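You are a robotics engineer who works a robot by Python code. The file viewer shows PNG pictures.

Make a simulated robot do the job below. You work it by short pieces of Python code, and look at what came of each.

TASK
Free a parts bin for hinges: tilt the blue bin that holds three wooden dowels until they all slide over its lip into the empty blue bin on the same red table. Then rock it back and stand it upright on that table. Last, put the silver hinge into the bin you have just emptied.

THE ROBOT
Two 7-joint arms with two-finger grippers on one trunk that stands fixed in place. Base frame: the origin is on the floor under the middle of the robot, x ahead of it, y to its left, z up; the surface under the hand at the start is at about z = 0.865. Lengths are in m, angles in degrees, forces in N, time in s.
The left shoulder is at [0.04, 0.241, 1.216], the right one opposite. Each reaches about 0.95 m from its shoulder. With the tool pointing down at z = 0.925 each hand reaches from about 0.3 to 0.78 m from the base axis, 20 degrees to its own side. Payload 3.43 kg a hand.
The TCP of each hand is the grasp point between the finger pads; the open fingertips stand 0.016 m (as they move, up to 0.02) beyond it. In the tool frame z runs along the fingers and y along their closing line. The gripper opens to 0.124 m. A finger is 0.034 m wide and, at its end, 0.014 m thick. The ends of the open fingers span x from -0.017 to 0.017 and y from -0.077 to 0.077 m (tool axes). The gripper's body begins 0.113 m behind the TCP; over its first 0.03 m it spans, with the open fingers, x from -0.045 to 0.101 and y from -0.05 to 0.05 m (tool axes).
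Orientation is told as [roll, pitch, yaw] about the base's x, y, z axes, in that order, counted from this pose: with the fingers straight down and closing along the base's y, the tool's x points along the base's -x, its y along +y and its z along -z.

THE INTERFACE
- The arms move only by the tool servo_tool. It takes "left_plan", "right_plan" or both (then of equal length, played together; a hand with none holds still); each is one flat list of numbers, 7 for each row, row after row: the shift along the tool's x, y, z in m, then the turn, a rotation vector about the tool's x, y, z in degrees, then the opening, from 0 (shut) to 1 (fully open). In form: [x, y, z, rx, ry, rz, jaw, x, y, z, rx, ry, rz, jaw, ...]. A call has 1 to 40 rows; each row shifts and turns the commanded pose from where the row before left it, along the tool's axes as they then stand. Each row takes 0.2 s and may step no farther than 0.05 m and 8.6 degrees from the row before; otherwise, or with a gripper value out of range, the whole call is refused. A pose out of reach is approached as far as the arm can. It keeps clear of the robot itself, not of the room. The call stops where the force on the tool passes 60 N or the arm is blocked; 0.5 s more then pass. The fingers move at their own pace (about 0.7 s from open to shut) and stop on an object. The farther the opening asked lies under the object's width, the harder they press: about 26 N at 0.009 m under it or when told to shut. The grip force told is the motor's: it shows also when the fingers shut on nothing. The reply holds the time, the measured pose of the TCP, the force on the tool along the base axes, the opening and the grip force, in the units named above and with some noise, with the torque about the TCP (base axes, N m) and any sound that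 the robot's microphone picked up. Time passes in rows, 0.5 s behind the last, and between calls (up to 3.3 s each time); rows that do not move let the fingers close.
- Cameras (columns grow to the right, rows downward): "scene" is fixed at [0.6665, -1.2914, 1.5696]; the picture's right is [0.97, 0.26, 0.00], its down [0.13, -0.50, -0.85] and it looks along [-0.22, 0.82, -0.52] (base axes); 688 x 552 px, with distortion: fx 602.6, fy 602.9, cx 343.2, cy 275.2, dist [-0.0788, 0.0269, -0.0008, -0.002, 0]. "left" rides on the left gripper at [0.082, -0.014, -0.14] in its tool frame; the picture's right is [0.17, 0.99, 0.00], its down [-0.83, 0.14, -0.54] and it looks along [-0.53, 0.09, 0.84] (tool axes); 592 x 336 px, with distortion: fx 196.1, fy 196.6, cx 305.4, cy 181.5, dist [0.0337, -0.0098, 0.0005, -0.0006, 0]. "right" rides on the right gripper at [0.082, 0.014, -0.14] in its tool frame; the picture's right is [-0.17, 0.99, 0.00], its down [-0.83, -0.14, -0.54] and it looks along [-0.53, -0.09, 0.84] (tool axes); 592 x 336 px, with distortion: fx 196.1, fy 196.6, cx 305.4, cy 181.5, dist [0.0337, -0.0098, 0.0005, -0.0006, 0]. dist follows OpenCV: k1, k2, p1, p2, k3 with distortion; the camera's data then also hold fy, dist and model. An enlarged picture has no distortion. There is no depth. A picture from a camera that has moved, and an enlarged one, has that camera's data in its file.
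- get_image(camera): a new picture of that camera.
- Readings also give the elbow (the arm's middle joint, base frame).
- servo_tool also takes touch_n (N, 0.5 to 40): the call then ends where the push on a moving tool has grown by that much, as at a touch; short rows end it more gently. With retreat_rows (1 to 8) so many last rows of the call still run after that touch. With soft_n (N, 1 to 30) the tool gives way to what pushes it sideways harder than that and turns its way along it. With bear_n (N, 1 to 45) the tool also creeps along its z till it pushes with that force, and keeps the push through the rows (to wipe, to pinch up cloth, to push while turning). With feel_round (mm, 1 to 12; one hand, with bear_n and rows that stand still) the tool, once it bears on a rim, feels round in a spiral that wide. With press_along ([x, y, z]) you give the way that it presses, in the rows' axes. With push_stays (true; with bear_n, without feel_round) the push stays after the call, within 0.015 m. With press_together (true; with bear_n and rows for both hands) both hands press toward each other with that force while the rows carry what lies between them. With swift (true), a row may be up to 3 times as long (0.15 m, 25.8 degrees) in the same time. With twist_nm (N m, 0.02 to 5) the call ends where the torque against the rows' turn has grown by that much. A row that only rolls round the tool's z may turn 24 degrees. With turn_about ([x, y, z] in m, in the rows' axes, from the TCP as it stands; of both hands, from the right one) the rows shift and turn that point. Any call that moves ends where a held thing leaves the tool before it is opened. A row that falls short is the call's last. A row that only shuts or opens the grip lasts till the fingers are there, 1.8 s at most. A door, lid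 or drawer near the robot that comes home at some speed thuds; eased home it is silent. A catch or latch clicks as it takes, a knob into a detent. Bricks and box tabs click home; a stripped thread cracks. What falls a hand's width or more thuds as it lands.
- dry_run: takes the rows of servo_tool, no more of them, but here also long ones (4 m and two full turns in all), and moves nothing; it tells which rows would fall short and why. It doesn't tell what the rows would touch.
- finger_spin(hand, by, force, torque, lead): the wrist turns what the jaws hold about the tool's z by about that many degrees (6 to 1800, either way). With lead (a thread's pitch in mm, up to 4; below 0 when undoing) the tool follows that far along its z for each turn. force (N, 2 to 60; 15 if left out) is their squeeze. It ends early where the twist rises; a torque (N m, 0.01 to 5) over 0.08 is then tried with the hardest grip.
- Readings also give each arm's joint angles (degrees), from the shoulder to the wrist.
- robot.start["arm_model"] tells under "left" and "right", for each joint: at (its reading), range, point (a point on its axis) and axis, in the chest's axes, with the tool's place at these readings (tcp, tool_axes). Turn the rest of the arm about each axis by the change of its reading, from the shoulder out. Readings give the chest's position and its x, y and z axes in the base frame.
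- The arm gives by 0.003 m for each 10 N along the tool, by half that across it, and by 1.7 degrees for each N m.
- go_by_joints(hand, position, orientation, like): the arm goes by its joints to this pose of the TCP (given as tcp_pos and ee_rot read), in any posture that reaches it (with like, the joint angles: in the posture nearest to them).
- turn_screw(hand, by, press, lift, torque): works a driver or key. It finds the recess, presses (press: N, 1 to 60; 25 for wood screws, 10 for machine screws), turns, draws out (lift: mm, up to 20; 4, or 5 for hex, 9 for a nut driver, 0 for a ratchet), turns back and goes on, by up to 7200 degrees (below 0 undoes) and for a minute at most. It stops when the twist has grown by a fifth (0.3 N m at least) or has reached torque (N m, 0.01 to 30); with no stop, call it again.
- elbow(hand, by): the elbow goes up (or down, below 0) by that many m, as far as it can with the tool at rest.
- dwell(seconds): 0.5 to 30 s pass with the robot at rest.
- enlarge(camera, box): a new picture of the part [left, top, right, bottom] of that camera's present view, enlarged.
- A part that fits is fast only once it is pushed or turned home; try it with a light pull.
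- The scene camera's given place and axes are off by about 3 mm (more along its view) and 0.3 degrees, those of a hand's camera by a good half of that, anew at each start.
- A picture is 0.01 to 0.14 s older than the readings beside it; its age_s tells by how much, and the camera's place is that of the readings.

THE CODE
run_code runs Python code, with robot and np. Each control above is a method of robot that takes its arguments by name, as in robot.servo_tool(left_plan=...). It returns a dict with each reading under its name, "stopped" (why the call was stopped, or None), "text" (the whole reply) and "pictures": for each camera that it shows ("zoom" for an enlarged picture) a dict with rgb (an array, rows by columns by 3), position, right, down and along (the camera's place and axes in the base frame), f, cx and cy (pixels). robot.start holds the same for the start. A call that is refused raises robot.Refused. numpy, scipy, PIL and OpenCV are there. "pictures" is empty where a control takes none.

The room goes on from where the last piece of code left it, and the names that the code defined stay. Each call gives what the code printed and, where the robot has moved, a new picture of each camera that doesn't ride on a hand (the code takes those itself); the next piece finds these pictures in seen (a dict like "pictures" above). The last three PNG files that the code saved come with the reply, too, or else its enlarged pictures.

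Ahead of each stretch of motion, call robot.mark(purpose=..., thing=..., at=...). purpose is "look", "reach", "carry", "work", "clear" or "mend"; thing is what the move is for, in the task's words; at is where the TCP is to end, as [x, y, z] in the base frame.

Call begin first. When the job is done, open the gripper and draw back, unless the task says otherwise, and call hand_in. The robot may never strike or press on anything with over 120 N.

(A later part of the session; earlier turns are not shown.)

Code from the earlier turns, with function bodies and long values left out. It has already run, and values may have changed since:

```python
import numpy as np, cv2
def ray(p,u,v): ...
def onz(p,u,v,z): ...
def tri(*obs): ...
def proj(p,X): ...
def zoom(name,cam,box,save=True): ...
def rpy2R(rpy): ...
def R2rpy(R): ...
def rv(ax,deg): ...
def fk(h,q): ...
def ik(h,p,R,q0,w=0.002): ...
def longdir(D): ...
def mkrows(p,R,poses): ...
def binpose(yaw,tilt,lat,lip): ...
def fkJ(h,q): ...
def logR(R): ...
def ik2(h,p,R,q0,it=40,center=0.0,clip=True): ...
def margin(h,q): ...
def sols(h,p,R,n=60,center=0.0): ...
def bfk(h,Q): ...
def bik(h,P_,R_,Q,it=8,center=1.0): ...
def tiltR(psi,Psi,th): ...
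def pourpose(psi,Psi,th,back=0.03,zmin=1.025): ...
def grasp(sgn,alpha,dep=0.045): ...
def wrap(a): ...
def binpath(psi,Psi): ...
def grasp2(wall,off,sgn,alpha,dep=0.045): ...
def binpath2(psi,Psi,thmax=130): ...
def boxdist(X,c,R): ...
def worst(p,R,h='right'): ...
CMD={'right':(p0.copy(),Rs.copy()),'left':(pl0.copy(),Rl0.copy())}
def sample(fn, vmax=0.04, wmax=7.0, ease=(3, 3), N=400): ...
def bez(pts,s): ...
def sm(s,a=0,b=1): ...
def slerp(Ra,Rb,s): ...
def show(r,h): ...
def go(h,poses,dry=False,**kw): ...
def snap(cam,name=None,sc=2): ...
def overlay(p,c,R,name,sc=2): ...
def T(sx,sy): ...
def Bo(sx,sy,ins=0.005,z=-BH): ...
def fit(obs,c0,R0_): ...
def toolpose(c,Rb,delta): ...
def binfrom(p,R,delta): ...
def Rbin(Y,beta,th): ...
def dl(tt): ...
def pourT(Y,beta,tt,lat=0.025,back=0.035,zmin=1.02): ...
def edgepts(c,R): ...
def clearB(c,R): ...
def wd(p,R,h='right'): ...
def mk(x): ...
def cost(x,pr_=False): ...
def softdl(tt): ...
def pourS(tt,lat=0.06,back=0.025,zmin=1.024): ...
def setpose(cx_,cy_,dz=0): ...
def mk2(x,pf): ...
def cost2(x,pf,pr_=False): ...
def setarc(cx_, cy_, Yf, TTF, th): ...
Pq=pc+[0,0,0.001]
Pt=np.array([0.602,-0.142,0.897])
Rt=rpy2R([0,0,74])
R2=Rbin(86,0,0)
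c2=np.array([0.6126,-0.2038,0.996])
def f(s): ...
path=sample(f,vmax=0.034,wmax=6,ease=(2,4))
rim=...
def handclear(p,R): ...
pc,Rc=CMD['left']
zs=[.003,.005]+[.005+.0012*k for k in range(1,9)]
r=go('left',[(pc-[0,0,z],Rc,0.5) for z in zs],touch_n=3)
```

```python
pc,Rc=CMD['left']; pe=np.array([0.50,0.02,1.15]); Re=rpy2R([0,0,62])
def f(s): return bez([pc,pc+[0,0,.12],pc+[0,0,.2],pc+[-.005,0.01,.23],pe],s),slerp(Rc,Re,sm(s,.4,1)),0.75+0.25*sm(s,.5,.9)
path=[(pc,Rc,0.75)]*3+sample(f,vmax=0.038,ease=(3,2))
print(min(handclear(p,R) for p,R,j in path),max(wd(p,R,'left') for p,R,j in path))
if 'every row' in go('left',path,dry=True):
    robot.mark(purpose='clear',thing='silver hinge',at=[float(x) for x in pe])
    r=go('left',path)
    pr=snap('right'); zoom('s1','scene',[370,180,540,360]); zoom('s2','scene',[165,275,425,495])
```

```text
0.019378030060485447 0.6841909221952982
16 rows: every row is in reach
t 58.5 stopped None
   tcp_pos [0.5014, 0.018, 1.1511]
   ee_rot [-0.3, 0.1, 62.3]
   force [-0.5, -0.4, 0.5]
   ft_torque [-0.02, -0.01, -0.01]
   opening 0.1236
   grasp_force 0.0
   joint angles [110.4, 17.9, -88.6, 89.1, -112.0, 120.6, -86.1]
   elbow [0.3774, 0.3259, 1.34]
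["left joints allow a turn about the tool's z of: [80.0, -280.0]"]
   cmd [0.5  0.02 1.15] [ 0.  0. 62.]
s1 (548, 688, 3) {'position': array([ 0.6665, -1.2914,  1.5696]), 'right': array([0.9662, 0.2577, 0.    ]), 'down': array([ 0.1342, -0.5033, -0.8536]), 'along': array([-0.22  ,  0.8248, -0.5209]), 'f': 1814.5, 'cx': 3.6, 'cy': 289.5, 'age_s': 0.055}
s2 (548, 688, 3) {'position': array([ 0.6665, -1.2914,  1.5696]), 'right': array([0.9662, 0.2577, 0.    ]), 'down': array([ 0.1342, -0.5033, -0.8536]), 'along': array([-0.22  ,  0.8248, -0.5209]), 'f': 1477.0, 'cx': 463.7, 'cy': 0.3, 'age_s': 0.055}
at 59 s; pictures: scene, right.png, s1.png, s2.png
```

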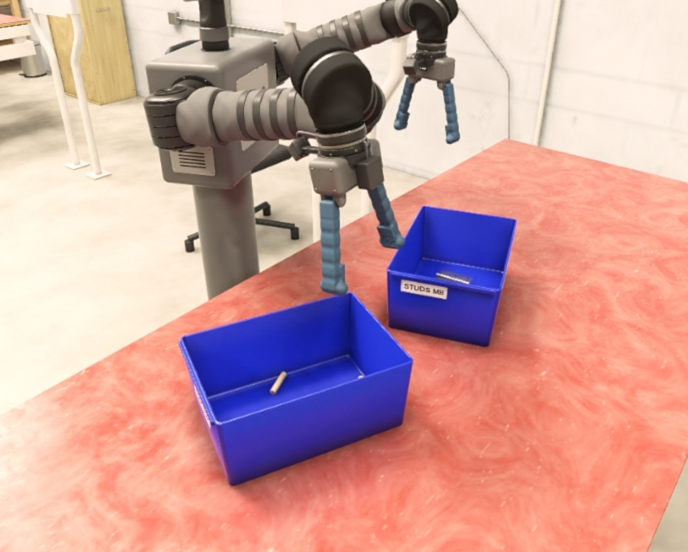

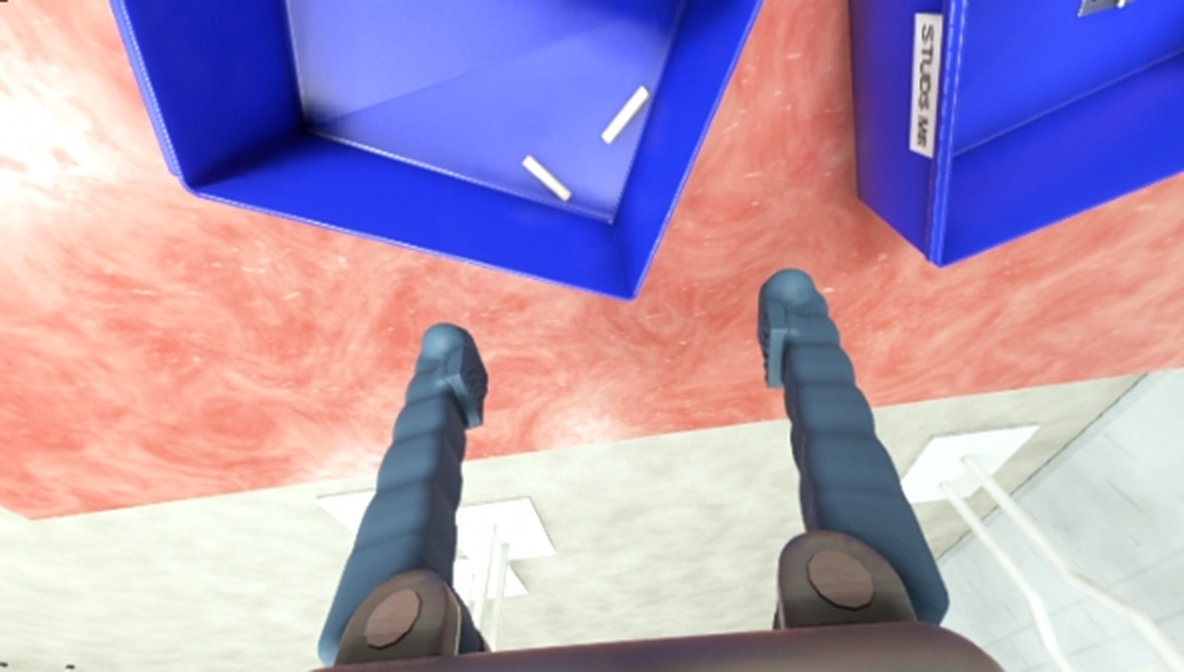

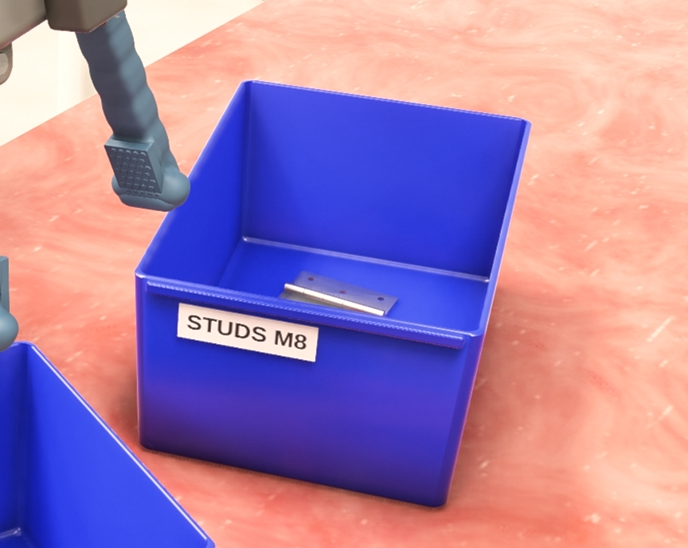

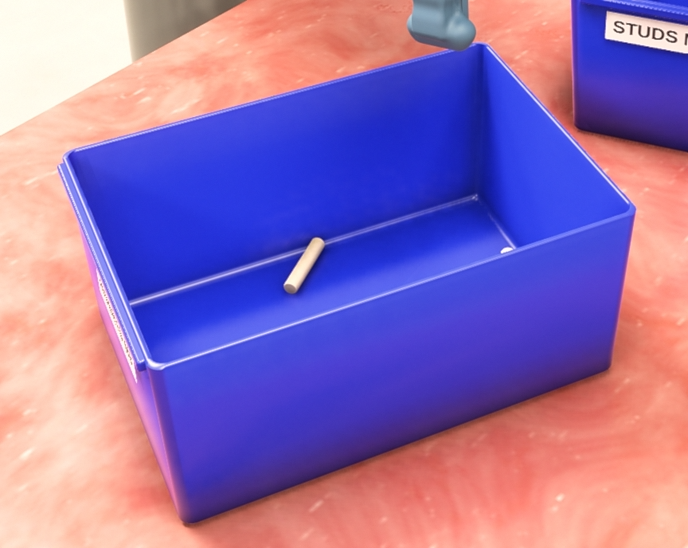

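Request:
hand_in()

```text
Handed in.
```

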